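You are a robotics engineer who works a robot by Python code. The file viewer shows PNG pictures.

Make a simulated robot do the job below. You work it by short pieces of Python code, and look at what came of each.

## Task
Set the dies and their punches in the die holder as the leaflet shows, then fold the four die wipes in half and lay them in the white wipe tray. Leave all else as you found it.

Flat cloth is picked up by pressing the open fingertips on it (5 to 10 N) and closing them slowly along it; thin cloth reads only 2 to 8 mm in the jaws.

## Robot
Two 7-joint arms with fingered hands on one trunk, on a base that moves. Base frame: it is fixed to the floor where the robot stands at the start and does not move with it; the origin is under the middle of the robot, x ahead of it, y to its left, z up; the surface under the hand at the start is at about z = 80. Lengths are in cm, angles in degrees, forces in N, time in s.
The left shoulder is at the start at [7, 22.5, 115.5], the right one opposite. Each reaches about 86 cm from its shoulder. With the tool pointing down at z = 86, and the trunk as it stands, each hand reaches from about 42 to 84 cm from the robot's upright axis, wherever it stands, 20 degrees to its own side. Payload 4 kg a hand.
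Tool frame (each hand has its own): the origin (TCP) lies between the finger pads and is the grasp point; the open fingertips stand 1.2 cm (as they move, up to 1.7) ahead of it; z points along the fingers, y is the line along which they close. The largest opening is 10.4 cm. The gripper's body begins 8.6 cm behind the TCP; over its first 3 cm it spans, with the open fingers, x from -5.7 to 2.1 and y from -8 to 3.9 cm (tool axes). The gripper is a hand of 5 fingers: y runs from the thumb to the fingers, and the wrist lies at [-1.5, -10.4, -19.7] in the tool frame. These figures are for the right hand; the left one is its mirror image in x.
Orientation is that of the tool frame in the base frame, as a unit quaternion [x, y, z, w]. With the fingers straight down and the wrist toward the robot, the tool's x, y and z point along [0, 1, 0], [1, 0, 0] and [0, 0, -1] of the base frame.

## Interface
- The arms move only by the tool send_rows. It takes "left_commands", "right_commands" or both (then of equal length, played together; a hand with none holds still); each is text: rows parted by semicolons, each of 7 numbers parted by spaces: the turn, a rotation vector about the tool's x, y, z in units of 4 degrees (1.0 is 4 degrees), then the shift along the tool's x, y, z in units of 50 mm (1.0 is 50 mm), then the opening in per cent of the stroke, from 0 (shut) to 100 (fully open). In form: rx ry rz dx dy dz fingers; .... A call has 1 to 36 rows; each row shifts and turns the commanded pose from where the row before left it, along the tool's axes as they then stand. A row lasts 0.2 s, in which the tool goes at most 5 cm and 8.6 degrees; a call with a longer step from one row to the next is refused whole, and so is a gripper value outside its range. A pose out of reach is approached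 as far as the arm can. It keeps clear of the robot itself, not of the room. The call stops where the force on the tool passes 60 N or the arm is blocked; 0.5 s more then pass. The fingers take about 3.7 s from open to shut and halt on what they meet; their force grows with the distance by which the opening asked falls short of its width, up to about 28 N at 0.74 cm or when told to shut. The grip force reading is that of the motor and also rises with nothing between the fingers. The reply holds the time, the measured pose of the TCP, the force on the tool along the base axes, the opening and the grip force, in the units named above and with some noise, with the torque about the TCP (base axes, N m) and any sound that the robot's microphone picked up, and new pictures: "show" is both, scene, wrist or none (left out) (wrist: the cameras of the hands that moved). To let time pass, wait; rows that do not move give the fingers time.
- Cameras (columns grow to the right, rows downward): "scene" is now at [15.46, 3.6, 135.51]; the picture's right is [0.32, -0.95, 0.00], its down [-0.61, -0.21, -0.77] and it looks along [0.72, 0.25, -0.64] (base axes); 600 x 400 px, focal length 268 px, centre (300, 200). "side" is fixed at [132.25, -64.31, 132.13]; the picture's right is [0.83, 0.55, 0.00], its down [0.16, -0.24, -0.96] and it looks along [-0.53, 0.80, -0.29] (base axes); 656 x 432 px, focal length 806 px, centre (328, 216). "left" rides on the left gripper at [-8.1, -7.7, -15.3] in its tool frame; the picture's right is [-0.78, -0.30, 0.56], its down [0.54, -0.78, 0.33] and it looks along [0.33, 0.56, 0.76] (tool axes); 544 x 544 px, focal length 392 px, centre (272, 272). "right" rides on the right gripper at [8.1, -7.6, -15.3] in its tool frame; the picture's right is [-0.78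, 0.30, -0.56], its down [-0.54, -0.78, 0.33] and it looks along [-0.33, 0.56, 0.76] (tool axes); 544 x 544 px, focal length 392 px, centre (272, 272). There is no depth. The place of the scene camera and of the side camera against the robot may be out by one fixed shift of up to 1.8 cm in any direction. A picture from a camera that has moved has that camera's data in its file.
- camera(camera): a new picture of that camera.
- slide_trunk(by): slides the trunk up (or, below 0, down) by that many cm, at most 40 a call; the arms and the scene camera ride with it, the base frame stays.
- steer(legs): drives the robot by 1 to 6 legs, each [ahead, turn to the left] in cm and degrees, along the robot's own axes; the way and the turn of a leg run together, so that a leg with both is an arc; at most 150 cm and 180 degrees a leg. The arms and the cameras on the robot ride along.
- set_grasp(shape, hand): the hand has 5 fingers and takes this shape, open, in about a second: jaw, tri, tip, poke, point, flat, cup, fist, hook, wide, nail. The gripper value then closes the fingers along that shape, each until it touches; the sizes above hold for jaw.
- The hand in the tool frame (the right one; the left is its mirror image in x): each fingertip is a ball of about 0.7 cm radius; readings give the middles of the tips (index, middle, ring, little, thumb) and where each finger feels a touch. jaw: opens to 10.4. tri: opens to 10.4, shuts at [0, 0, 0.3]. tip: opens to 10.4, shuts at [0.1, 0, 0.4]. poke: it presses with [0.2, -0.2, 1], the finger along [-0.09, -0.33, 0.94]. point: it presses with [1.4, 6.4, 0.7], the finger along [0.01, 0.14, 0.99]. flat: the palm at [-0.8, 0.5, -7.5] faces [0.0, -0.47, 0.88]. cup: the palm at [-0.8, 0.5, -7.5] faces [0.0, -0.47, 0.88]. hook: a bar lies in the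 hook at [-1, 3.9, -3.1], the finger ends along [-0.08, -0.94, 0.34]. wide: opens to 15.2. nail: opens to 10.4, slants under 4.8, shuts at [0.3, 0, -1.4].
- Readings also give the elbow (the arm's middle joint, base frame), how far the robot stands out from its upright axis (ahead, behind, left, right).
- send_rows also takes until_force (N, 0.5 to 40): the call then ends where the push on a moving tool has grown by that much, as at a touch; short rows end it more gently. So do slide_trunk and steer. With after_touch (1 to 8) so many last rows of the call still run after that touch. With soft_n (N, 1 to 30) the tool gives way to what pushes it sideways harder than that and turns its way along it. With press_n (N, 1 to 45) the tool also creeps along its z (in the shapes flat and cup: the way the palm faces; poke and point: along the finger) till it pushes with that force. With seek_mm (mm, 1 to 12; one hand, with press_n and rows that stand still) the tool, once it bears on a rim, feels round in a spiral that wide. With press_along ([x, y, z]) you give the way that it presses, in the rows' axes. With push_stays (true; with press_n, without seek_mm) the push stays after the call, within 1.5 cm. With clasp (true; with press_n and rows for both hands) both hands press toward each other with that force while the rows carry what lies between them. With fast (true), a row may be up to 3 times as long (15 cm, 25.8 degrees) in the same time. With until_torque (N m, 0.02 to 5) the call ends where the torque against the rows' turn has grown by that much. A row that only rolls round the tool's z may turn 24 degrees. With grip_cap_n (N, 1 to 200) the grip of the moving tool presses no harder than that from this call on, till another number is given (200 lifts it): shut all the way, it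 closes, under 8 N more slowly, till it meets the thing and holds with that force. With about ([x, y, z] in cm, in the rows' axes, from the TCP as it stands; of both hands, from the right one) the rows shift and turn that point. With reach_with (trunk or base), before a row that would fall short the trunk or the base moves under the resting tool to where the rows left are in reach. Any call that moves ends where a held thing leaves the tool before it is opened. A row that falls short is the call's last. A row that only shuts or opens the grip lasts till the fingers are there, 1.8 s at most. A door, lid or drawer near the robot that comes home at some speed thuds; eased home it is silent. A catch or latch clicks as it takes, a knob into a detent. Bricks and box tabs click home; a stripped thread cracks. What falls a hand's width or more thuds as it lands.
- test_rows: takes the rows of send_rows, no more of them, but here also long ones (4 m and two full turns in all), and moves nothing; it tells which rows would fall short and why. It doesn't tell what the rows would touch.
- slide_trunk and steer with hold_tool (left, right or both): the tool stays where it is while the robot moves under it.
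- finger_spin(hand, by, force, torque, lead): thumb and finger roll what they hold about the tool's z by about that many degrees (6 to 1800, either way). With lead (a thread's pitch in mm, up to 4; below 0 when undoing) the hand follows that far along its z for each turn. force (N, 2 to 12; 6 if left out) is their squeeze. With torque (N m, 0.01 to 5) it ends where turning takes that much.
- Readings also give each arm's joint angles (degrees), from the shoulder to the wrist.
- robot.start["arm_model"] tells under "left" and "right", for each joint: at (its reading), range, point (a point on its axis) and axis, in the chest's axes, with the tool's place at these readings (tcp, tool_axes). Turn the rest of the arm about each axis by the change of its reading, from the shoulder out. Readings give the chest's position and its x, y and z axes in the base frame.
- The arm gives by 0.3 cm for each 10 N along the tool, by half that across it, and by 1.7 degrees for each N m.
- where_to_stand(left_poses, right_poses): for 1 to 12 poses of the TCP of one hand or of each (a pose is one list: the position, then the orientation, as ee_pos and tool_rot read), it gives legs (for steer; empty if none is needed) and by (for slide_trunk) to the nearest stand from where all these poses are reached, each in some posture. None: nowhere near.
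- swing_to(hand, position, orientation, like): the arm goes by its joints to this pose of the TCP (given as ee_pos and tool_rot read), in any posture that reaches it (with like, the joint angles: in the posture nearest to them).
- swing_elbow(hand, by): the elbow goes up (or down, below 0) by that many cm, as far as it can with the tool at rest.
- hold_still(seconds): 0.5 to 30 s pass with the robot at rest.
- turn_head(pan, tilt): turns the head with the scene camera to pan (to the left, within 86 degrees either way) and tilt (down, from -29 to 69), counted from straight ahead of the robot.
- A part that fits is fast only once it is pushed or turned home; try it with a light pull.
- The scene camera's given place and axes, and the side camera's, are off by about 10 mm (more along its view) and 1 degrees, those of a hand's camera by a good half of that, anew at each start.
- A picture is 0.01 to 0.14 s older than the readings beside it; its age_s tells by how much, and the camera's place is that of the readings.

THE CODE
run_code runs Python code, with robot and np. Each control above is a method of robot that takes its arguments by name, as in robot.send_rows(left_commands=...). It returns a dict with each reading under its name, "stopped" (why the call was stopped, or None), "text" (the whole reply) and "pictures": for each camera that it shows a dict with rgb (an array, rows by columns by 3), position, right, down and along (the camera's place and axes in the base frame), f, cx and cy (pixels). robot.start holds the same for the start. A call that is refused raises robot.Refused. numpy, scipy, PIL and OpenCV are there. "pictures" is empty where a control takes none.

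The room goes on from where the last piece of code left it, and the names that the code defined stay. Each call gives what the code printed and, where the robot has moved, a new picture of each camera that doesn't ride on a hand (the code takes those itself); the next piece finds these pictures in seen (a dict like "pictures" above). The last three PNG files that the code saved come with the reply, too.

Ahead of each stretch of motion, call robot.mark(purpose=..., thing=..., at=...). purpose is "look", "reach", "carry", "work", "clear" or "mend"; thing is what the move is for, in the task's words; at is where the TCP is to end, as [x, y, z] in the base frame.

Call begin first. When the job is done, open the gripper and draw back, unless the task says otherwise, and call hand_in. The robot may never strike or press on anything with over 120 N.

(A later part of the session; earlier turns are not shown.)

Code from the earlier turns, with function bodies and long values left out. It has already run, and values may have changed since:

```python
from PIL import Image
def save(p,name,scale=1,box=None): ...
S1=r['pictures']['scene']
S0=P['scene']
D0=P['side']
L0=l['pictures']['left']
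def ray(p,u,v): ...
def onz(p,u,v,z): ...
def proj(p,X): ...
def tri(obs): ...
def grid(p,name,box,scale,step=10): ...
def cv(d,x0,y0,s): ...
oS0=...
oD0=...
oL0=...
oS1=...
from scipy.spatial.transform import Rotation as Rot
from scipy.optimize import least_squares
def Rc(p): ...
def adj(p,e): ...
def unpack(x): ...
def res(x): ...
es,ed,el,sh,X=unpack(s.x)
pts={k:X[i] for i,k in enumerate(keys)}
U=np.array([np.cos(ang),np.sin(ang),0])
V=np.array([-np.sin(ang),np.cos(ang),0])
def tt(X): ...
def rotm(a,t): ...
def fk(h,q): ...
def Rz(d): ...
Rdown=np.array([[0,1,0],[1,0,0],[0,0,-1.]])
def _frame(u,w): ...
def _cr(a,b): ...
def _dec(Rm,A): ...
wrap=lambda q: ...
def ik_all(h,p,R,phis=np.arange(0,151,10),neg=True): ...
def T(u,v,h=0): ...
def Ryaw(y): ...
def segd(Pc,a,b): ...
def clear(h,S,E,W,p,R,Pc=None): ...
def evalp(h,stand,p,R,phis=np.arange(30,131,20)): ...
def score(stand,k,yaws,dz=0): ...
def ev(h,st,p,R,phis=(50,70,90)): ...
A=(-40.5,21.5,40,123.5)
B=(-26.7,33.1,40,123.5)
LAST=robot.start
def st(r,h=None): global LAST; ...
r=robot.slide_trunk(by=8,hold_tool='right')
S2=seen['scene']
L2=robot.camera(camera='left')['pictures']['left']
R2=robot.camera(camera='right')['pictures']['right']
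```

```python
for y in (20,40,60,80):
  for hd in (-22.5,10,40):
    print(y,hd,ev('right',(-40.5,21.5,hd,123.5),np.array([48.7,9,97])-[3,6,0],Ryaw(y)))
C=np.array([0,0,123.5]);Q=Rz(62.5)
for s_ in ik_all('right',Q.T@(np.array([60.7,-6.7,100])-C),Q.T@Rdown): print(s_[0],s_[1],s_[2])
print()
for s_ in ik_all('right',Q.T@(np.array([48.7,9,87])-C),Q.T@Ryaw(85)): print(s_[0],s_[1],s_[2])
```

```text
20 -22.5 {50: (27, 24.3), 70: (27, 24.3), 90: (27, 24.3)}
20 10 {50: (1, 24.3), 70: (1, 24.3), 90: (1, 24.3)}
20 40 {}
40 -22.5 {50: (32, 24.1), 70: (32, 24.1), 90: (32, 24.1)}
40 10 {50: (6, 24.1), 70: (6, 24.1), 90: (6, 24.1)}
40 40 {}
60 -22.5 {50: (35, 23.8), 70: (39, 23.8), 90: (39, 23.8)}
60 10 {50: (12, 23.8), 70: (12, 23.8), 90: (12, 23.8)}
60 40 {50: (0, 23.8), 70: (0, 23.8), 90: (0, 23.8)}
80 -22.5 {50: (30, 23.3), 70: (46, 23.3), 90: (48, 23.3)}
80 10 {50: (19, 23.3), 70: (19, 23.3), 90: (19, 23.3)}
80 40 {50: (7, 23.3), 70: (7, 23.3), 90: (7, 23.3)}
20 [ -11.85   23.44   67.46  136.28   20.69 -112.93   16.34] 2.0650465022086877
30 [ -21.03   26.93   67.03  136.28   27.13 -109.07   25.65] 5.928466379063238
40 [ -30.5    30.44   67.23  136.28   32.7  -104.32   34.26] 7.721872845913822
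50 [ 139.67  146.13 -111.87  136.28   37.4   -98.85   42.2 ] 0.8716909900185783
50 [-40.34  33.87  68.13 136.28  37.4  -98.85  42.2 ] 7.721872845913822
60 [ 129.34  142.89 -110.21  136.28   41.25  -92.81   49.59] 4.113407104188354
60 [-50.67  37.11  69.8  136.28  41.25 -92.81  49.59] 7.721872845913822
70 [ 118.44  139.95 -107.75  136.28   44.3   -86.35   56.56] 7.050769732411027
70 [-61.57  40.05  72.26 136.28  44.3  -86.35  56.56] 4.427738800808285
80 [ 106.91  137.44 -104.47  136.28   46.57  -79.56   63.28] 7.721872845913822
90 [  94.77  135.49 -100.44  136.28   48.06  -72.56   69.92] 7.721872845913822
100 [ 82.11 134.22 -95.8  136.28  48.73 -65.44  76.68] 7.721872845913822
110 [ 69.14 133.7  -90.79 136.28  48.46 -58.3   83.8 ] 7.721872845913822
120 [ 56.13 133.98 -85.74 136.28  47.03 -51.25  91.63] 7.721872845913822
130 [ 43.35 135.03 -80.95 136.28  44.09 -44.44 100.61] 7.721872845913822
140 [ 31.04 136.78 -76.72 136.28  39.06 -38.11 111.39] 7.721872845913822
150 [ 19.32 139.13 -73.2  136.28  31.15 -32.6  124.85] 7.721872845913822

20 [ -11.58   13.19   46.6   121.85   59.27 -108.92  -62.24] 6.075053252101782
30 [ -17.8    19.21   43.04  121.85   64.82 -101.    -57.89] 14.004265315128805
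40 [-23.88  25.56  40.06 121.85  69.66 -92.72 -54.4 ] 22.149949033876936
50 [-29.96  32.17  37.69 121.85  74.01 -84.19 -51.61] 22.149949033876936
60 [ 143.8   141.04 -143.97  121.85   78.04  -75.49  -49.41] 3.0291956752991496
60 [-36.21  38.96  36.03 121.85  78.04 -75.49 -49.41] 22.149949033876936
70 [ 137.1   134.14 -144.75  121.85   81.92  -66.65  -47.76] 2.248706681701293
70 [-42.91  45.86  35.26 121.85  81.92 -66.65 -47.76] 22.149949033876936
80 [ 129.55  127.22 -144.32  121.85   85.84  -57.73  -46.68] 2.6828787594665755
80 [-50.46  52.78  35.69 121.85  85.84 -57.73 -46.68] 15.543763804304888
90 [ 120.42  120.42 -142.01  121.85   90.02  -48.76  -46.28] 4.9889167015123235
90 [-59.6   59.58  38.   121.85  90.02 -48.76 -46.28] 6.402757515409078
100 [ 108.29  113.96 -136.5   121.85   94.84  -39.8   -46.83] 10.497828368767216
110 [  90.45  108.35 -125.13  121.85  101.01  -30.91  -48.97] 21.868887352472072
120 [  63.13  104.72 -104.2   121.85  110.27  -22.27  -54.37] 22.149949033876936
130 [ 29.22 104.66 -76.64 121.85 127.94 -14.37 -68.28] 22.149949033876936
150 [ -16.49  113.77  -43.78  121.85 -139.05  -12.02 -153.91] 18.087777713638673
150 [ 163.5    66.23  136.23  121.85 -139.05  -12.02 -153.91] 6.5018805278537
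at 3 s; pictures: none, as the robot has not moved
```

```python
from scipy.spatial.transform import Slerp
def pose(r,h): return np.array(r[h+'_ee_pos'],float),Rot.from_quat(r[h+'_tool_rot']).as_matrix()
GR={'left':100.,'right':100.}
def dense(p0,R0,g0,wps,blend):
    Ps=[np.array(p0,float)]+[np.array(w[0],float) for w in wps]
    Rs=[R0];Gs=[g0]
    for w in wps:
        Rs.append(Rs[-1] if len(w)<2 or w[1] is None else w[1]);Gs.append(Gs[-1] if len(w)<3 or w[2] is None else w[2])
    n=len(Ps)-1;Ps=np.array(Ps);L=np.maximum(np.linalg.norm(np.diff(Ps,axis=0),axis=1),1e-6)
    ts=np.linspace(0,n,n*100+1)
    lin=lambda t:np.stack([np.interp(t,np.arange(n+1),Ps[:,i]) for i in range(3)],-1)
    Pd=lin(ts)
    for i in range(1,n):
        a=min(blend/L[i-1],0.5);b=min(blend/L[i],0.5)
        if a<=0 or b<=0: continue
        m=(ts>=i-a)&(ts<=i+b);s=np.where(ts[m]<i,0.5*(ts[m]-(i-a))/a,0.5+0.5*(ts[m]-i)/b)[:,None]
        Pd[m]=(1-s)**2*lin(i-a)+2*s*(1-s)*Ps[i]+s*s*lin(i+b)
    sl=Slerp(np.arange(n+1),Rot.from_matrix(Rs))
    return ts,Pd,sl,np.interp(ts,np.arange(n+1),Gs)
def timing(ds,nmin=1,acc=2.5):
    s=np.concatenate([[0],np.cumsum(ds+1e-7)]);Ltot=s[-1]
    N=max(nmin,int(np.ceil(Ltot+acc)) if Ltot>acc else int(np.ceil(2*np.sqrt(Ltot*acc))),1)
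    t=np.arange(N)+0.5;w=np.minimum(1,np.minimum(t,N-t)/acc);c=np.cumsum(w)/w.sum()*Ltot
    return s,c
def plan(h,wps,v=4.0,w=7.5,blend=4,nmin=1,start=None,acc=2.5,gv=9):
    p0,R0=start if start else pose(LAST,h)
    ts,Pd,sl,Gd=dense(p0,R0,GR[h],wps,blend);Rd=sl(ts)
    ds=np.maximum.reduce([np.linalg.norm(np.diff(Pd,axis=0),axis=1)/v,np.degrees((Rd[:-1].inv()*Rd[1:]).magnitude())/w,np.abs(np.diff(Gd))/gv])
    s,c=timing(ds,nmin,acc);tq=np.clip(np.interp(c,s,ts),0,ts[-1])
    return [(p0,R0,GR[h])]+[(np.array([np.interp(t,ts,Pd[:,i]) for i in range(3)]),sl(t).as_matrix(),float(np.interp(t,ts,Gd))) for t in tq]
def rows(seq):
    out=[]
    for (p0,R0,_),(p1,R1,g) in zip(seq[:-1],seq[1:]):
        rv=np.degrees(Rot.from_matrix(R0.T@R1).as_rotvec())/4;d=R0.T@(p1-p0)/5
        out.append(' '.join('%.5f'%x for x in (*rv,*d))+' %.1f'%np.clip(g,0,100))
    return '; '.join(out)
def run(h,seq,quiet=False,**kw):
    r=robot.send_rows(**{h+'_commands':rows(seq)},**kw);GR[h]=seq[-1][2];st(r,h)
    p,R=pose(r,h);print('    rows',len(seq)-1,'err',p-seq[-1][0],np.degrees(Rot.from_matrix(R@seq[-1][1].T).as_rotvec()))
    tx=r['text'].split('time_s')[0].strip()
    if tx: print('    ',tx)
    for ln in r['text'].split('\n'):
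        if 'sound' in ln or 'touch' in ln or 'heard' in ln: print('    ',ln)
    return r
def go(h,wps,v=4.0,w=7.5,blend=4,nmin=1,acc=2.5,**kw): return run(h,plan(h,wps,v,w,blend,nmin,acc=acc),**kw)
def test(h,seq): 
    print(robot.test_rows(**{h+'_commands':rows(seq)})['text'])
PICS=[]
def snap(h,name=None,scale=2):
    r=robot.camera(camera=h);p=r['pictures'][h];p['tool']=pose(LAST,h) if h in('left','right') else None;p['base']=LAST['robot x, y, heading'];p['cam']=h
    PICS.append(p)
    if name: save(p,name,scale)
    print('pic',len(PICS)-1)
    return p
robot.mark(purpose="reach",thing="white die",at=[48.7,9.0,87.5])
r=robot.set_grasp(shape='tri',hand='right');st(r,'right');print(r['right_fingertips'])
seq=plan('right',[(pts['dw']+[0,0,5.5],Ryaw(75),76)]);test('right',seq)
r=run('right',seq);print(r['right_fingertips'])
p=snap('right','a.png')
```

```text
t 4.2 stop None base [0.12, 0.18, 0.0] chest [0.01, 0.03, 123.54]
  right [60.65, -6.73, 99.95] T [12.95 -7.95 14.86] [0.708, 0.707, 0.0, 0.0] F [0.0, 0.4, -1.2] w 10.21 g 0.0 
    q [73.1, 26.7, -74.5, 96.4, 42.0, -83.7, 65.7] elbT [-20.7  -25.24  30.21]
[[0.94, 5.84, 0.32], [-0.85, 5.83, 0.38], [-2.52, -0.71, -5.16], [-3.69, -0.89, -5.69], [-0.06, -5.98, 0.2]]
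every row is in reach
right fingertips at the last pose, as now bent (base frame): [[47.0, 14.6, 92.9], [48.8, 15.0, 92.8], [51.3, 8.6, 98.4], [52.4, 8.6, 99.0], [49.5, 3.2, 93.0]]
t 7.7 stop None base [0.12, 0.18, 0.0] chest [0.02, 0.03, 123.47]
  right [48.72, 9.05, 93.14] T [ 7.98 11.2   8.05] [-0.065, 0.998, 0.0, -0.002] F [0.8, -0.8, -1.3] w 7.85 g 0.0 
    q [68.7, 14.3, -78.8, 83.0, 89.8, -61.8, -36.1] elbT [-16.94 -19.33  26.91]
    rows 16 err [ 0.01  0.04 -0.07] [-0.02  0.23 -0.08]
[[0.78, 4.65, 0.44], [-0.88, 4.72, 0.34], [-2.51, -0.7, -5.48], [-3.6, -0.75, -6.21], [-0.05, -4.75, 0.31]]
pic 0
at 8 s; pictures: scene, side, a.png
```

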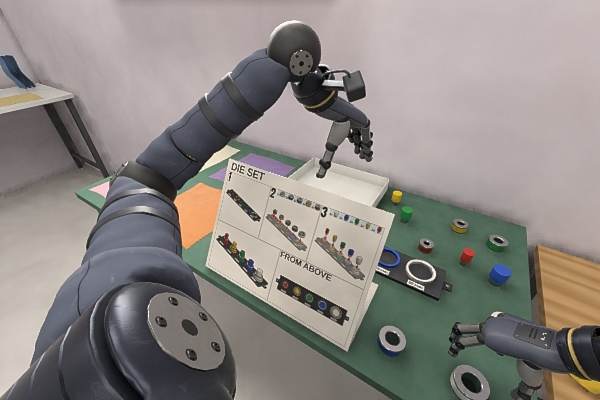

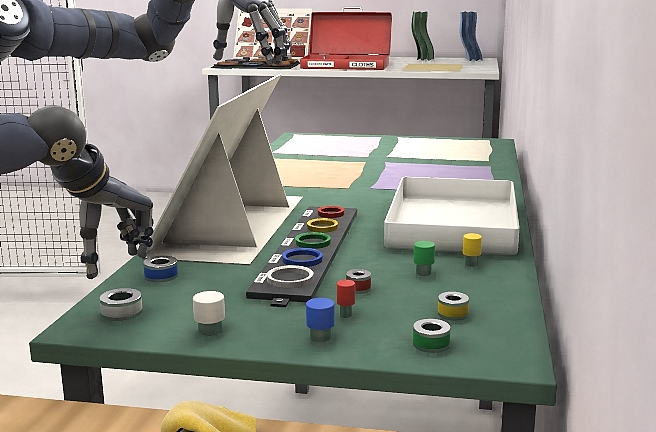

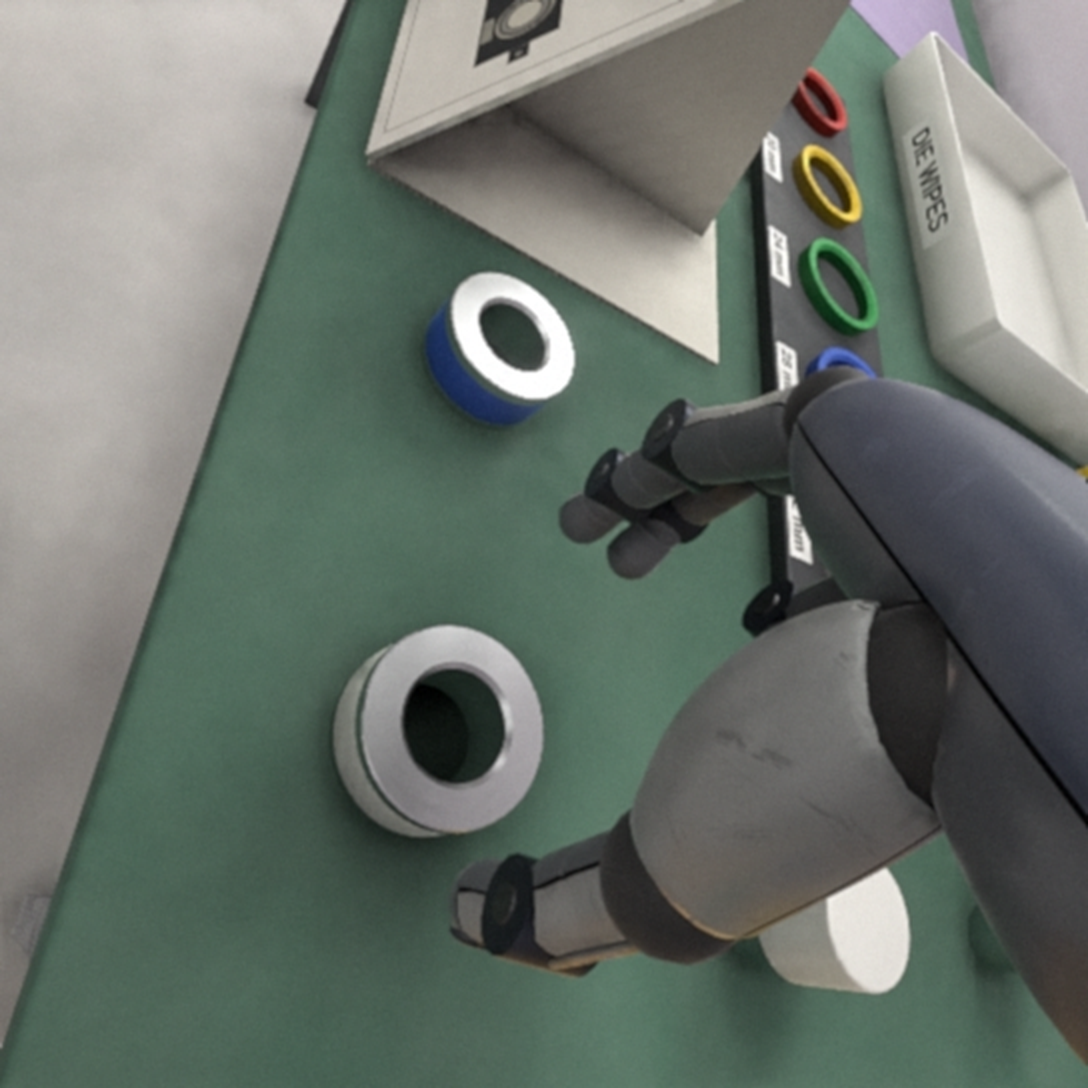

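```python
from scipy.ndimage import map_coordinates, gaussian_filter
R0_=PICS[0]
oR0=cv(dict(dw=(455,727),db=(513,336),rg=(843,284),ry=(832,184),rr=(824,100),Lb=(718,362),Lf=(367,160)),0,0,2)
oL2=cv(dict(py=(503,414),pg=(597,397),dy=(689,229),dg=(793,127),dr=(770,366),pr=(858,224),pb=(966,135),screw=(988,341),Ltop=(948,448),rw=(910,422),rb=(816,535),rg=(727,646),ry=(641,753),Tfr=(729,46)),0,0,2)
oS2=cv(dict(py=(1244,321),pg=(1303,421),db=(1214,1190),Lb=(1130,875),Lf=(946,1272),Ltop=(1229,447)),190,140,6)
for p_,c in ((S0,'scene'),(S1,'scene'),(S2,'scene'),(D0,'side'),(L0,'left'),(L2,'left'),(R2,'right')): p_['cam']=c
OBS=[(S0,oS0),(D0,oD0),(L0,oL0),(S1,oS1),(R0_,oR0),(L2,oL2),(S2,oS2)]
def tips_base(r,h):
    p,R=pose(r,h);return np.array(r[h+'_fingertips'])@R.T+p
tb=tips_base(LAST,'right')
FIX=[(R0_,tb[0],(585/2,519/2)),(R0_,tb[1],(634/2,552/2))]
print([proj(p_,X_) for p_,X_,_ in FIX],[f[2] for f in FIX])
keys=list(pts);ix={k:i for i,k in enumerate(keys)}
CN=['scene','side','left','right']
E={'scene':es,'side':ed,'left':el,'right':np.zeros(6),'sh':sh}
def cal(p,E_=None):
    E_=E_ or E;q=adj(p,E_[p['cam']])
    if p['cam']=='scene': q['position']=q['position']+E_['sh']
    return q
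def unp(x): 
    d={c:x[6*i:6*i+6] for i,c in enumerate(CN)};d['sh']=x[24:27];return d,x[27:].reshape(-1,3)
def prior(E_):
    return list(E_['scene'][:3]/0.8)+list(E_['scene'][3:]/0.7)+list(E_['side'][:3]/1.2)+list(E_['side'][3:]/0.7)+list(E_['left'][:3]/0.4)+list(E_['left'][3:]/0.4)+list(E_['right'][:3]/0.4)+list(E_['right'][3:]/0.4)+list(E_['sh']/0.8)
def res(x):
    E_,X=unp(x);r=[]
    for p,o in OBS:
        q=cal(p,E_)
        for k in o:
            if k in ix: r+=list((proj(q,X[ix[k]])-o[k])/0.5)
    for p,X_,uv in FIX: r+=list((proj(cal(p,E_),X_)-uv)/1.5)
    r+=prior(E_)
    for g in (['py','pg','pr','pb','pw'],['dy','dg','dr','db','dw'],['Tfr','Tnr'],['rw','rb','rg','ry','rr']):
        z=np.array([X[ix[k],2] for k in g]); r+=list((z-z.mean())/0.03)
    return np.array(r)
x0=np.concatenate([E[c] for c in CN]+[E['sh'],np.array([pts[k] for k in keys]).ravel()])
s=least_squares(res,x0,loss='soft_l1');E,X=unp(s.x);print(E,s.cost)
sd=np.sqrt(np.diag(np.linalg.inv(s.jac.T@s.jac)));print(sd[:27])
for k in keys: print(k,X[ix[k]],X[ix[k]]-pts[k],sd[27+3*ix[k]:30+3*ix[k]]);pts[k]=X[ix[k]]
for p,o in OBS: print(p['cam'],{k:tuple(np.round(proj(cal(p),pts[k])-o[k],1).tolist()) for k in o if k in pts})
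print([proj(cal(p_),X_)-uv for p_,X_,uv in FIX])
```

```text
[array([284.81, 266.68]), array([309.18, 281.35])] [(292.5, 259.5), (317.0, 276.0)]
{'scene': array([-0.53, -0.4 ,  1.39, -0.46, -0.11,  0.13]), 'side': array([-0.2 ,  0.01,  0.36, -0.03,  0.39,  0.51]), 'left': array([ 0.22, -0.14, -0.16,  0.28, -0.07, -0.33]), 'right': array([-0.42,  0.27,  0.25, -0.17,  0.07, -0.23]), 'sh': array([ 0.24,  0.02, -0.22])} 32.6394776276701
[0.21 0.56 0.44 0.12 0.23 0.17 0.66 0.33 0.65 0.12 0.27 0.11 0.2  0.19 0.3  0.18 0.14 0.22 0.1  0.12 0.33 0.27 0.21 0.28 0.27 0.31 0.68]
py [83.17 53.56 90.1 ] [-0.15 -0.2  -0.01] [0.32 0.39 0.25]
pg [78.26 45.8  90.1 ] [-0.15 -0.2   0.01] [0.28 0.34 0.25]
dy [89.06 33.51 87.72] [-0.17 -0.15  0.  ] [0.31 0.34 0.26]
dg [90.77 23.17 87.72] [-0.19 -0.13  0.01] [0.32 0.32 0.26]
dr [72.9  34.45 87.72] [-0.09 -0.18  0.01] [0.24 0.3  0.26]
pr [76.54 25.06 90.11] [-0.12 -0.17  0.  ] [0.25 0.28 0.25]
pb [77.37 17.21 90.11] [-0.19 -0.11 -0.01] [0.26 0.27 0.25]
pw [63.46 11.15 90.11] [-0.1  -0.09 -0.01] [0.2  0.24 0.25]
db [43.35 22.36 87.73] [ 0.   -0.15 -0.02] [0.13 0.23 0.26]
dw [48.74  8.89 87.72] [ 0.02 -0.12  0.  ] [0.13 0.21 0.26]
rw [63.56 29.71 87.36] [-0.1  -0.16 -0.01] [0.2  0.27 0.26]
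rb [60.25 37.83 87.36] [ 0.05 -0.18  0.04] [0.2  0.29 0.26]
screw [66.24 23.28 85.87] [-0.06 -0.14  0.02] [0.21 0.26 0.27]
Lb [52.43 33.77 85.51] [-0.05 -0.17  0.08] [0.17 0.28 0.27]
Lf [34.9  26.38 85.46] [ 0.08 -0.16  0.01] [0.15 0.25 0.27]
Tfr [107.82  21.51  85.1 ] [-0.24 -0.03 -0.01] [0.4  0.38 0.27]
Tnr [45.64 -4.42 85.1 ] [-0.   -0.06  0.01] [0.18 0.22 0.27]
Ltop [ 48.49  32.19 111.64] [ 0.01 -0.23 -0.05] [0.16 0.26 0.24]
rg [56.84 45.93 87.35] [-0.02 -0.1  -0.01] [0.21 0.31 0.26]
ry [53.49 54.02 87.35] [-0.05 -0.03 -0.02] [0.23 0.33 0.26]
rr [50.28 61.89 87.37] [ 0.08 -0.18 -0.  ] [0.26 0.4  0.27]
scene {'py': (-0.5, 0.0), 'pg': (-0.5, 0.3), 'dy': (-0.3, -0.0), 'dg': (-0.2, 0.2), 'dr': (-0.1, 0.2), 'pr': (-0.1, 0.2), 'pb': (-0.2, 0.6), 'pw': (-0.6, 0.4), 'db': (0.2, 0.0), 'dw': (0.1, 0.0), 'rw': (0.0, -0.4), 'rb': (0.1, -0.5), 'screw': (0.1, -0.3), 'Tfr': (0.1, 0.0), 'Tnr': (0.2, 0.1), 'Lb': (-0.0, -0.1), 'Lf': (0.3, -0.3), 'Ltop': (0.7, 0.0)}
side {'py': (-0.1, 0.1), 'pg': (-0.4, 0.0), 'dy': (-0.1, 0.1), 'dg': (0.1, -0.1), 'dr': (-0.2, 0.1), 'pr': (-0.1, 0.1), 'pb': (-0.3, -0.0), 'pw': (0.3, -0.0), 'db': (-0.0, 0.2), 'dw': (-0.2, 0.2), 'rw': (-0.2, 0.1), 'rb': (0.3, 0.1), 'rg': (0.2, 0.0), 'ry': (0.2, -0.1), 'rr': (0.2, 0.1), 'screw': (0.5, 0.1), 'Lb': (-0.3, -0.3), 'Lf': (-0.1, -0.1), 'Tfr': (0.2, -0.1), 'Tnr': (0.1, -0.1), 'Ltop': (0.0, -0.3)}
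left {'py': (0.5, 0.1), 'pg': (0.0, 0.1), 'dy': (-0.1, 0.2), 'dg': (0.1, -0.2), 'dr': (-0.2, -0.2), 'pr': (0.0, -0.0), 'pb': (-0.1, 0.5), 'screw': (0.4, -0.2), 'Ltop': (0.0, -0.0)}
scene {'pg': (0.5, 0.1), 'dy': (0.6, -0.0), 'dg': (-0.0, 0.2), 'dr': (0.3, 0.1), 'pr': (1.1, -0.3), 'pb': (0.7, 0.3), 'pw': (0.3, 0.3), 'db': (-0.3, 0.4), 'dw': (0.5, -0.5), 'rw': (-0.2, 0.6), 'screw': (-0.3, -0.5), 'Tfr': (-0.4, -0.1), 'Lb': (-0.1, -0.3), 'Lf': (-0.2, 0.1), 'Ltop': (-0.0, -0.2)}
right {'dw': (-0.0, -0.1), 'db': (0.2, -0.0), 'rg': (0.5, -0.1), 'ry': (0.2, -0.2), 'rr': (-0.4, 0.1), 'Lb': (-0.3, 0.5), 'Lf': (-0.2, 0.0)}
left {'py': (-1.3, -0.9), 'pg': (-0.8, -0.5), 'dy': (-0.1, -0.1), 'dg': (-0.1, 0.0), 'dr': (-0.1, 0.2), 'pr': (-0.1, 0.2), 'pb': (-0.4, -0.8), 'screw': (0.1, 0.3), 'Ltop': (-0.1, 0.0), 'rw': (-0.2, -0.1), 'rb': (0.3, 0.2), 'rg': (0.4, 0.2), 'ry': (0.3, -0.0), 'Tfr': (0.6, 0.0)}
scene {'py': (-0.1, 0.0), 'pg': (-0.1, -0.1), 'db': (-0.1, 0.0), 'Lb': (-0.2, -0.9), 'Lf': (-0.2, -0.5), 'Ltop': (-0.7, 0.4)}
[array([-0.11,  0.91]), array([-0.21, -0.53])]
at 8 s; pictures: none, as the robot has not moved
```

```python
import cv2
def rect(p,c,half=4.5,ppc=60,axes=None,marks=(),E_=None):
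    q=cal(p,E_);n=int(2*half*ppc);g=(np.arange(n)+0.5)/ppc-half
    a,b=axes if axes is not None else (-V,-U)   # picture right, picture down
    X=np.asarray(c)+g[None,:,None]*a+g[:,None,None]*b
    uv=proj(q,X)-0.5
    im=cv2.remap(np.ascontiguousarray(p['rgb']),uv[...,0].astype(np.float32),uv[...,1].astype(np.float32),cv2.INTER_CUBIC)
    for r_ in marks:
        for t in np.arange(0,360,10):
            cv2.circle(im,(int(round((n/2-0.5+r_*ppc*np.cos(np.radians(t)))*16)),int(round((n/2-0.5+r_*ppc*np.sin(np.radians(t)))*16))),16,(255,0,255),-1,cv2.LINE_AA,4)
    cv2.drawMarker(im,(n//2,n//2),(255,0,255),cv2.MARKER_CROSS,10,1)
    return im
def sheet(ims,name,cols=3):
    h,w=ims[0].shape[:2];rws=(len(ims)+cols-1)//cols;out=np.zeros((rws*h,cols*w,3),np.uint8)
    for i,im in enumerate(ims): out[i//cols*h:(i//cols+1)*h,i%cols*w:(i%cols+1)*w]=im
    Image.fromarray(out).save(name)
sheet([rect(R0_,pts['dw'],marks=(1.6,2.8)),rect(R0_,pts['db'],marks=(1.4,2.6)),rect(L2,pts['rw'],marks=(3,3.6)),rect(L2,pts['rb'],marks=(2.8,3.4)),rect(L2,pts['rg'],marks=(2.6,3.2)),rect(L0,pts['dg'],marks=(1.2,2.4)),rect(L0,pts['dy'],marks=(1,2.2)),rect(L0,pts['dr'],marks=(.8,2.0)),rect(L2,pts['ry'],marks=(2.4,3.0))],'a.png')
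```

```text
at 8 s; pictures: a.png
```

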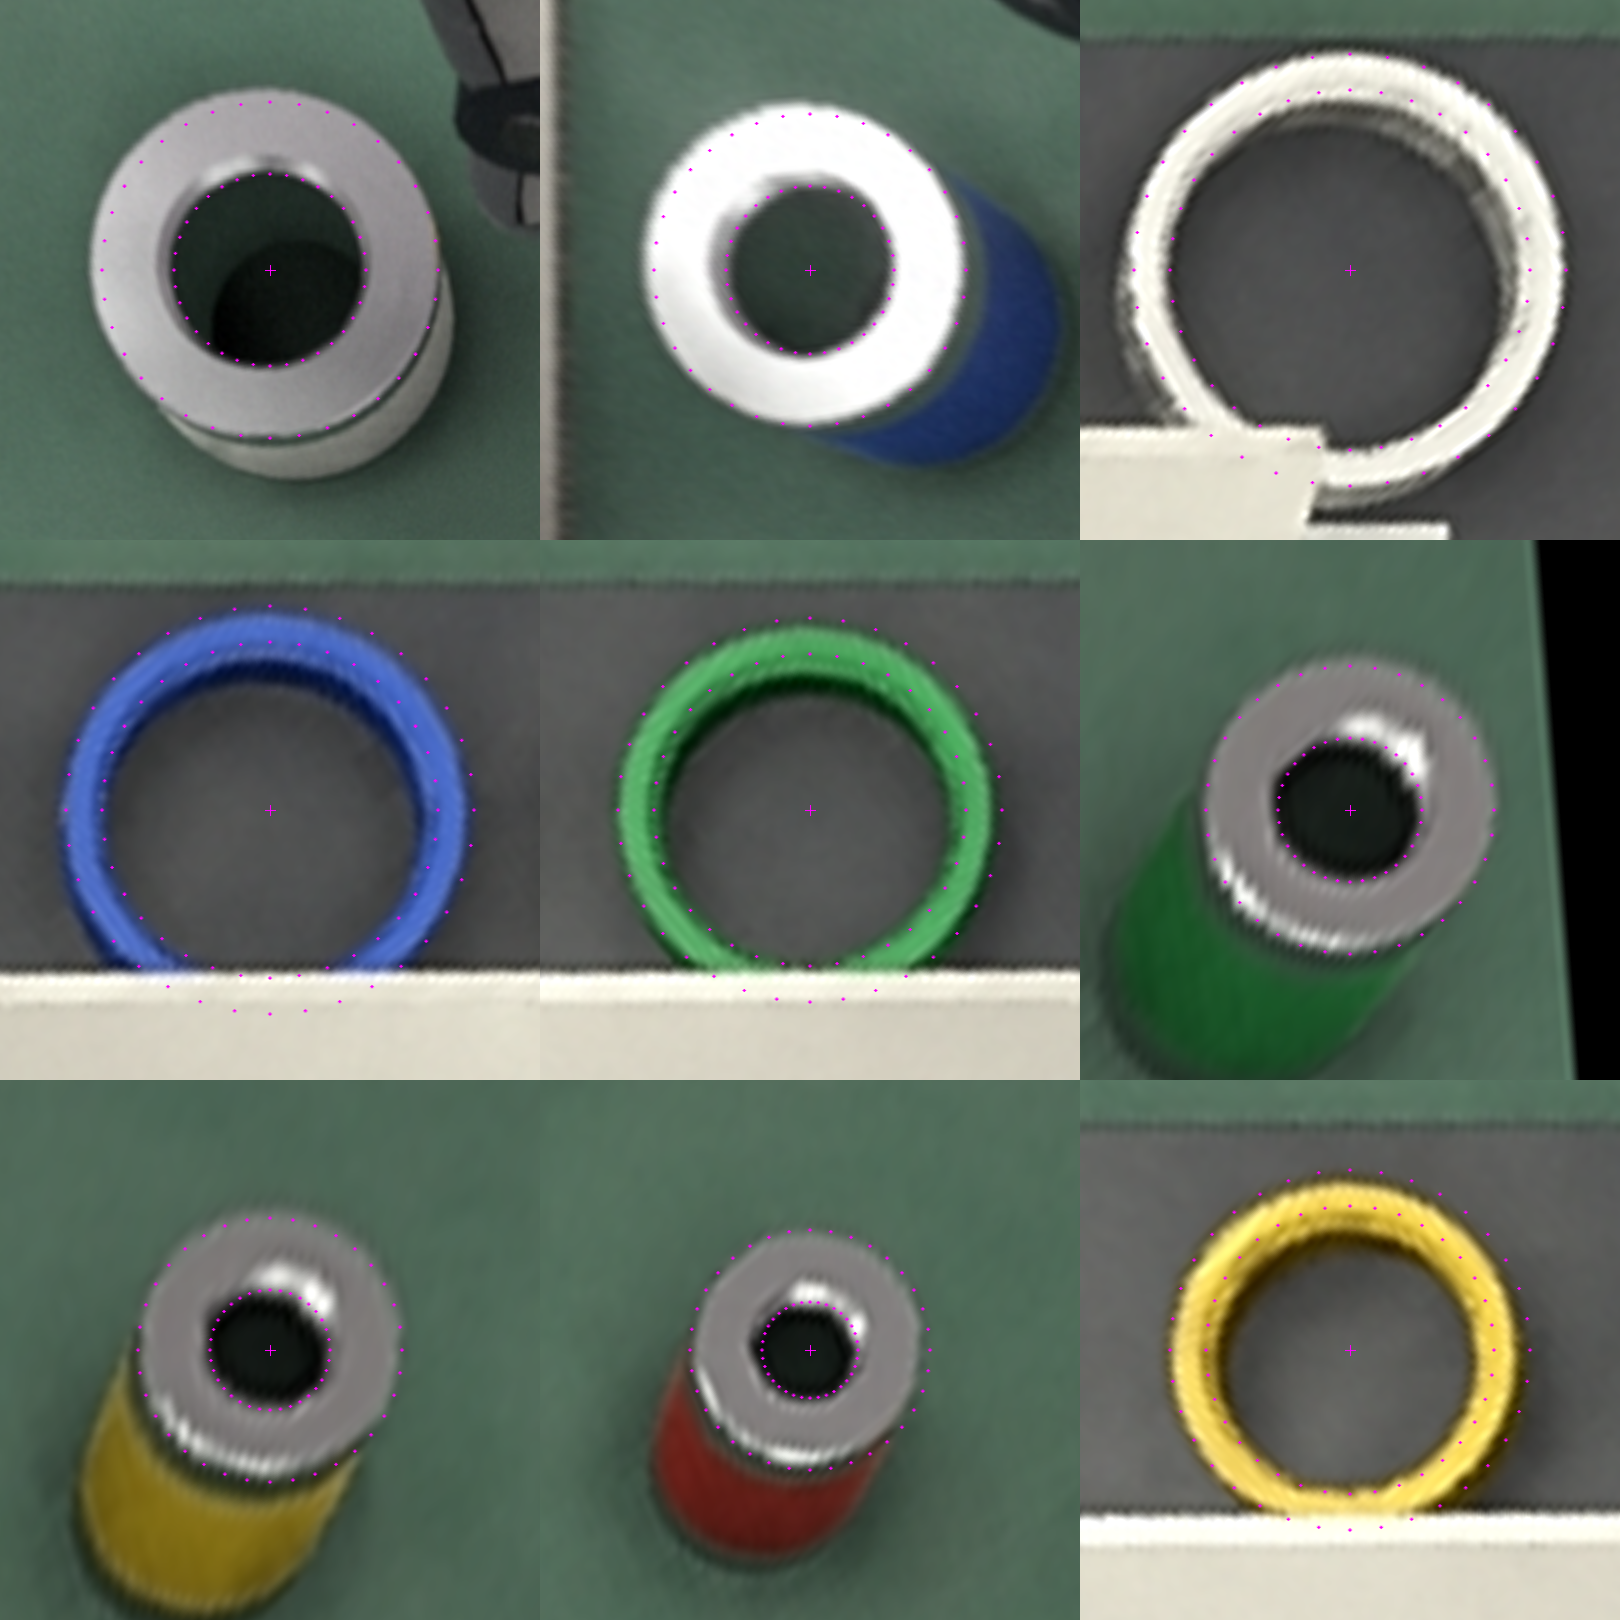

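```python
def edgepts(p,c,r,win=0.3,angs=None,sig=0.6):
    q=cal(p);img=gaussian_filter(p['rgb'].astype(float),(sig,sig,0))
    th=np.radians(np.arange(0,360,4) if angs is None else angs);rr=np.linspace(r-win,r+win,41)
    dirs=np.stack([np.cos(th),np.sin(th),0*th],1)
    uv=proj(q,np.asarray(c)+rr[None,:,None]*dirs[:,None,:])-0.5
    prof=np.stack([map_coordinates(img[...,k],[uv[...,1],uv[...,0]],order=3,mode='nearest') for k in range(3)],-1)
    g=np.linalg.norm(np.gradient(prof,axis=1),axis=2)
    i=g.argmax(1);ok=(i>1)&(i<39)&(uv.min((1,2))>1)&(uv.max((1,2))<max(p['rgb'].shape)-2)
    return (np.asarray(c)+rr[i][:,None]*dirs)[ok],g.max(1)[ok]/(rr[1]-rr[0]),(uv[np.arange(len(i)),i]+0.5)[ok]
def fitc(p,c,r,win=0.35,angs=None,free=False,it=3):
    c=np.array(c,float)
    for k in range(it):
        X_,g,_=edgepts(p,c,r,win if k==0 else 0.2,angs)
        f=lambda x:(np.linalg.norm(X_[:,:2]-x[:2],axis=1)-(x[2] if free else r))/0.02
        s=least_squares(f,[c[0],c[1],r],loss='cauchy');c[:2]=s.x[:2]
        if free: r=s.x[2]
    e=np.abs(f(s.x))*0.02
    return c,round(float(r),3),int((e<0.04).sum()),len(e)
RD=dict(w=2.95,b=2.7,g=2.45,y=2.2,r=1.95);RH=dict(w=1.6,b=1.4,g=1.2,y=1.0,r=0.8)
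print(fitc(R0_,pts['dw'],2.95,free=True),fitc(R0_,pts['dw'],1.65,free=True),fitc(R0_,pts['db'],2.7,free=True))
c=fitc(R0_,pts['dw'],2.95,free=True)[0]
r=go('right',[(c+[0,0,-0.3],Ryaw(75),76)],v=2.0)
p=snap('right','a.png');print(r['right_fingertips'])
for dz in (-0.3,0,0.3):
    c2=onz(cal(R0_),*proj(cal(R0_),c),c[2]+dz);print(dz,c2,fitc(p,c2,2.92,free=True,win=0.5))
sheet([rect(p,c,marks=(1.6,2.95))],'b.png',1)
```

```text
(array([48.8 ,  9.01, 87.72]), 2.895, 87, 90) (array([48.72,  8.94, 87.72]), 1.635, 76, 90) (array([43.39, 22.49, 87.73]), 2.647, 82, 90)
t 9.2 stop None base [0.12, 0.18, 0.0] chest [0.02, 0.03, 123.47]
  right [48.84, 8.98, 87.39] T [ 8.06 11.09  2.3 ] [-0.068, 0.998, 0.001, 0.001] F [0.8, 0.4, -1.2] w 7.85 g 0.0 
    q [63.3, 13.2, -80.2, 78.4, 87.5, -58.1, -41.6] elbT [-17.73 -18.35  24.11]
    rows 6 err [ 0.04 -0.03 -0.03] [ 0.12 -0.11  0.26]
pic 1
[[0.78, 4.65, 0.44], [-0.88, 4.72, 0.34], [-2.51, -0.7, -5.48], [-3.6, -0.75, -6.21], [-0.05, -4.75, 0.31]]
-0.3 [48.91  9.14 87.42] (array([48.91,  9.2 , 87.42]), 2.97, 65, 88)
0 [48.8   9.01 87.72] (array([48.76,  9.01, 87.72]), 2.908, 66, 88)
0.3 [48.69  8.88 88.02] (array([48.61,  8.83, 88.02]), 2.847, 67, 88)
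at 9 s; pictures: scene, side, a.png, b.png
```

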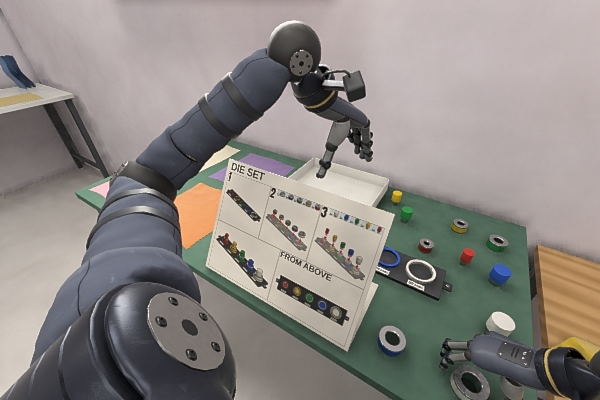

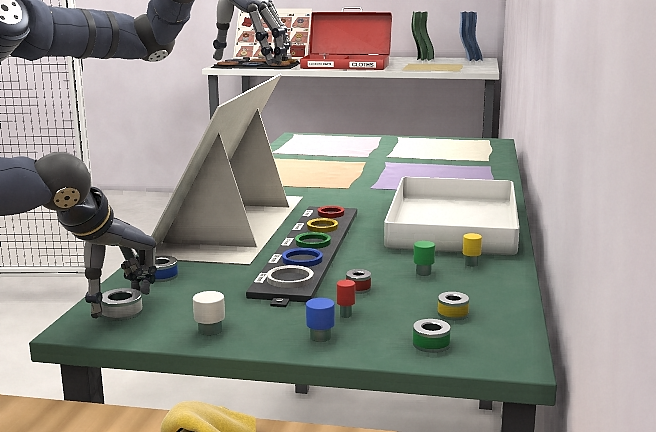

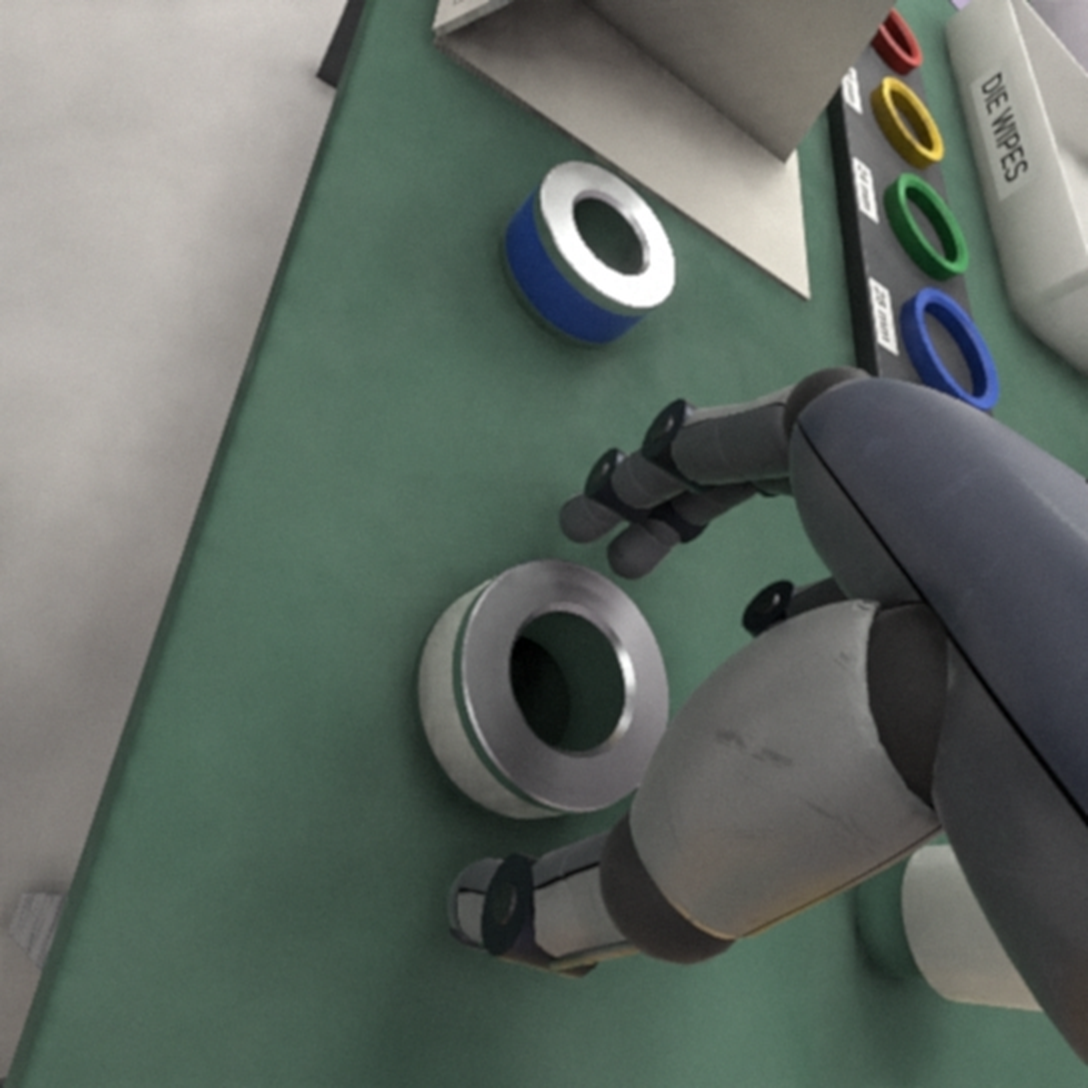

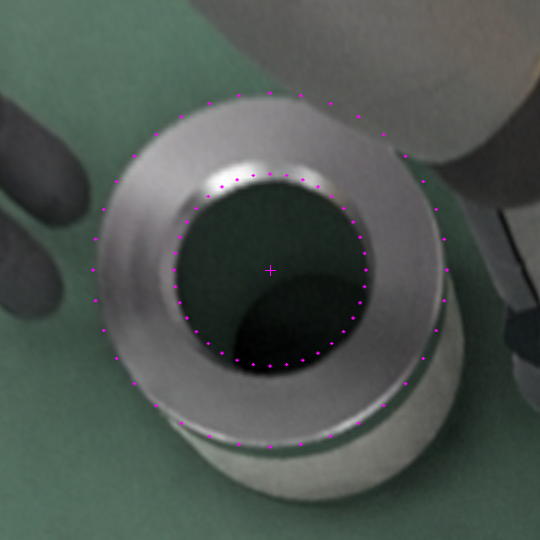

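```python
def grip(h,g,n=1,**kw):
    r=robot.send_rows(**{h+'_commands':'; '.join(['0 0 0 0 0 0 %.1f'%g]*n)},**kw);GR[h]=g;st(r,h);print('   ',r[h+'_fingertips'])
    for ln in r['text'].split('\n'):
        if 'sound' in ln or 'touch' in ln or 'heard' in ln: print('    ',ln)
    return r
r=grip('right',0,grip_cap_n=15)
p=snap('right','a.png')
print(fitc(p,c,2.9,free=True))
```

```text
t 11.1 stop None base [0.12, 0.18, 0.0] chest [0.02, 0.06, 123.47]
  right [48.79, 9.01, 87.42] T [ 8.03 11.14  2.33] [-0.067, 0.998, 0.001, 0.001] F [1.0, 1.5, -0.8] w 5.04 g 15.0 
    q [63.3, 13.2, -80.2, 78.6, 87.4, -58.0, -41.3] elbT [-17.73 -18.35  24.11]
    [[0.98, 3.38, 0.32], [-0.93, 3.44, 0.39], [-2.44, -0.69, -5.96], [-3.57, -0.7, -6.64], [0.01, -3.23, 0.3]]
     right_touch: [[0.8, 2.88, 0.46], [-0.82, 2.9, 0.43], -, -, [-0.09, -2.7, 0.31]]
pic 2
(array([48.73,  9.02, 87.72]), 2.906, 59, 81)
at 11 s; pictures: scene, side, a.png
```

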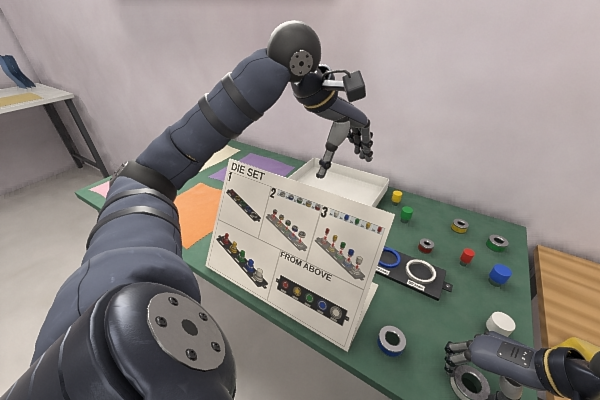

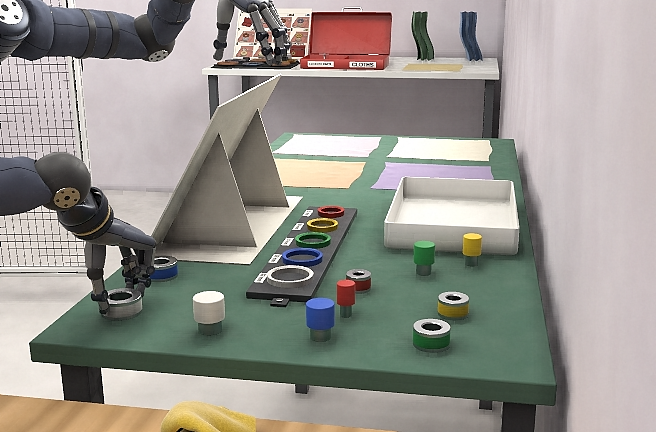

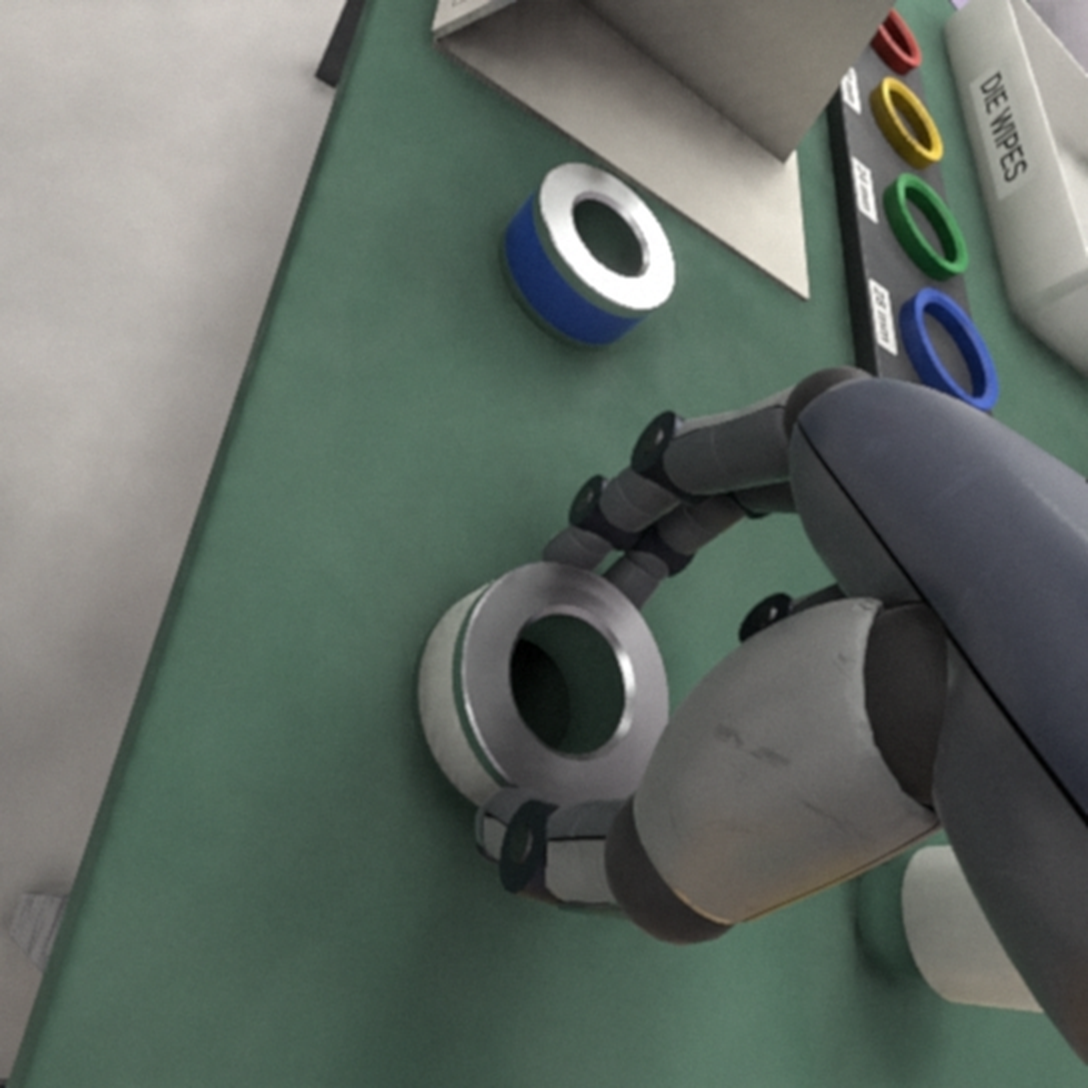

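```python
for hd in (-22.5,0,15,30):
    print(hd,ev('right',(-40.5,21.5,hd,123.5),T(16,16,8),Ryaw(78)))
for hd in (22,30):
  for k,dz,y in (('rw',1,85),('rw',4,85),('db',0,75),('db',6,75),('rb',1,90),('rb',4,90)):
    print(hd,k,dz,ev('right',(-40.5,21.5,hd,123.5),pts[k]+[0,0,dz],Ryaw(y)))
p0,R0=pose(LAST,'right')
test('right',plan('right',[(p0+[0,0,5.7],),(T(16,16,8),Ryaw(78))],v=3))
```

```text
-22.5 {50: (15, 14.0), 70: (18, 14.0), 90: (18, 14.0)}
0 {50: (39, 14.0), 70: (52, 14.0), 90: (55, 14.0)}
15 {50: (37, 14.0), 70: (45, 14.0), 90: (45, 14.0)}
30 {50: (34, 14.0), 70: (34, 14.0), 90: (34, 14.0)}
22 rw 1 {50: (43, 12.9), 70: (52, 12.9), 90: (49, 12.9)}
22 rw 4 {50: (41, 12.3), 70: (51, 12.3), 90: (49, 12.3)}
22 db 0 {50: (30, 3.7), 70: (30, 3.7), 90: (30, 3.7)}
22 db 6 {50: (25, 3.8), 70: (25, 3.8), 90: (25, 3.8)}
22 rb 1 {50: (35, 6.8), 70: (35, 6.8), 90: (35, 6.8)}
22 rb 4 {50: (39, 5.7), 70: (39, 5.7), 90: (39, 5.7)}
30 rw 1 {50: (42, 12.9), 70: (53, 12.9), 90: (52, 12.9)}
30 rw 4 {50: (39, 12.3), 70: (51, 12.3), 90: (52, 12.3)}
30 db 0 {50: (24, 3.7), 70: (24, 3.7), 90: (24, 3.7)}
30 db 6 {50: (19, 3.8), 70: (19, 3.8), 90: (19, 3.8)}
30 rb 1 {50: (44, 6.8), 70: (51, 6.8), 90: (49, 6.8)}
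30 rb 4 {50: (42, 5.7), 70: (51, 5.7), 90: (50, 5.7)}
every row is in reach
right fingertips at the last pose, as now bent (base frame): [[52.8, 19.6, 92.7], [54.6, 20.0, 92.7], [56.9, 16.3, 99.2], [58.0, 16.5, 99.7], [54.9, 13.4, 92.8]]
at 11 s; pictures: scene, side
```

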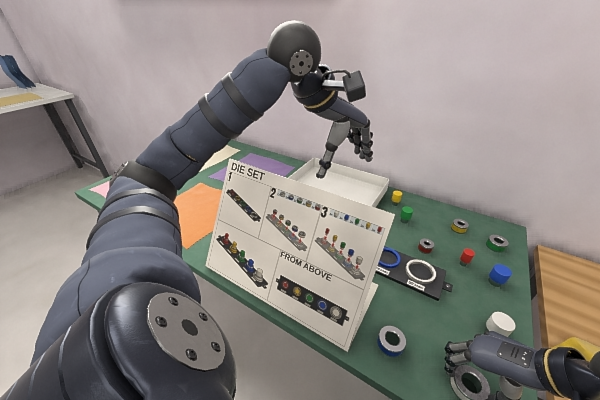

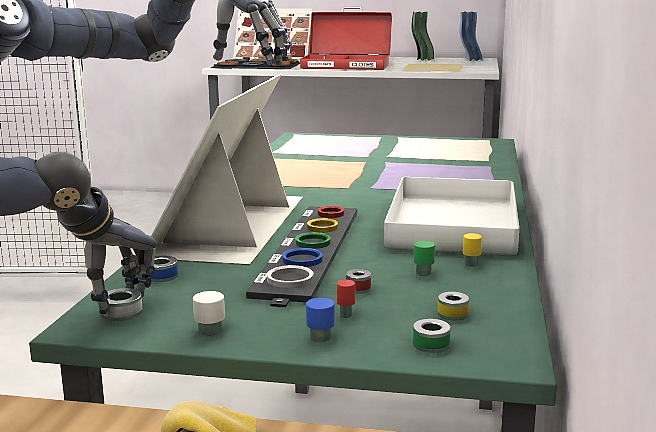

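```python
robot.mark(purpose="carry",thing="white die",at=[63.6,29.7,88.6])
p0,R0=pose(LAST,'right')
r=go('right',[(p0+[0,0,5.7],),(T(15,15,8),Ryaw(78))],v=3)
snap('right')
r=robot.steer(legs=[[0,45]],hold_tool='right');st(r);print(r['text'].split('time_s')[0])
r=robot.turn_head(pan=-20,tilt=42);st(r,'right')
p=snap('right','a.png')
```

```text
t 13.1 stop None base [0.12, 0.18, 0.0] chest [0.06, 0.04, 123.55]
  right [53.79, 15.25, 93.03] T [15.04 14.99  7.94] [-0.091, 0.996, -0.001, -0.002] F [-0.8, -0.3, -3.8] w 4.98 g 14.3 
    q [71.9, -1.8, -78.4, 56.3, 96.1, -64.3, -50.6] elbT [-12.49 -11.21  28.61]
    rows 7 err [ 0.04  0.   -0.06] [-0.14  0.22 -0.09]
     right_touch: [[0.79, 2.92, 0.33], [-0.83, 2.92, 0.36], -, -, [-0.01, -2.79, 0.26]]
pic 3
t 20.2 stop None base [-0.29, -0.05, 44.8] chest [0.04, 0.03, 123.57]
  left [1.77, 62.87, 118.0] T [-14.76  78.91  32.91] [0.386, 0.923, 0.001, -0.002] F [-0.3, -0.8, -1.4] w 10.35 g 0.0 
    q [32.1, 78.8, 2.8, 113.3, 78.8, -92.5, 22.1] elbT [-49.99  76.89  34.21]
  right [53.89, 14.95, 93.03] T [15.02 14.67  7.94] [-0.091, 0.996, 0.001, -0.001] F [-0.3, 0.9, -4.6] w 4.94 g 15.2 
    q [59.5, 70.8, -72.7, 107.2, 93.6, -47.5, -27.4] elbT [ -3.66 -20.72  32.62]

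t 22.1 stop None base [-0.29, -0.05, 44.7] chest [0.05, 0.04, 123.57]
  right [53.9, 14.95, 93.04] T [15.02 14.67  7.95] [-0.091, 0.996, 0.001, -0.001] F [-0.3, 0.9, -4.5] w 4.96 g 15.2 
    q [59.5, 70.8, -72.7, 107.2, 93.6, -47.5, -27.4] elbT [ -3.7  -20.82  32.61]
pic 4
at 22 s; pictures: scene, side, a.png
```

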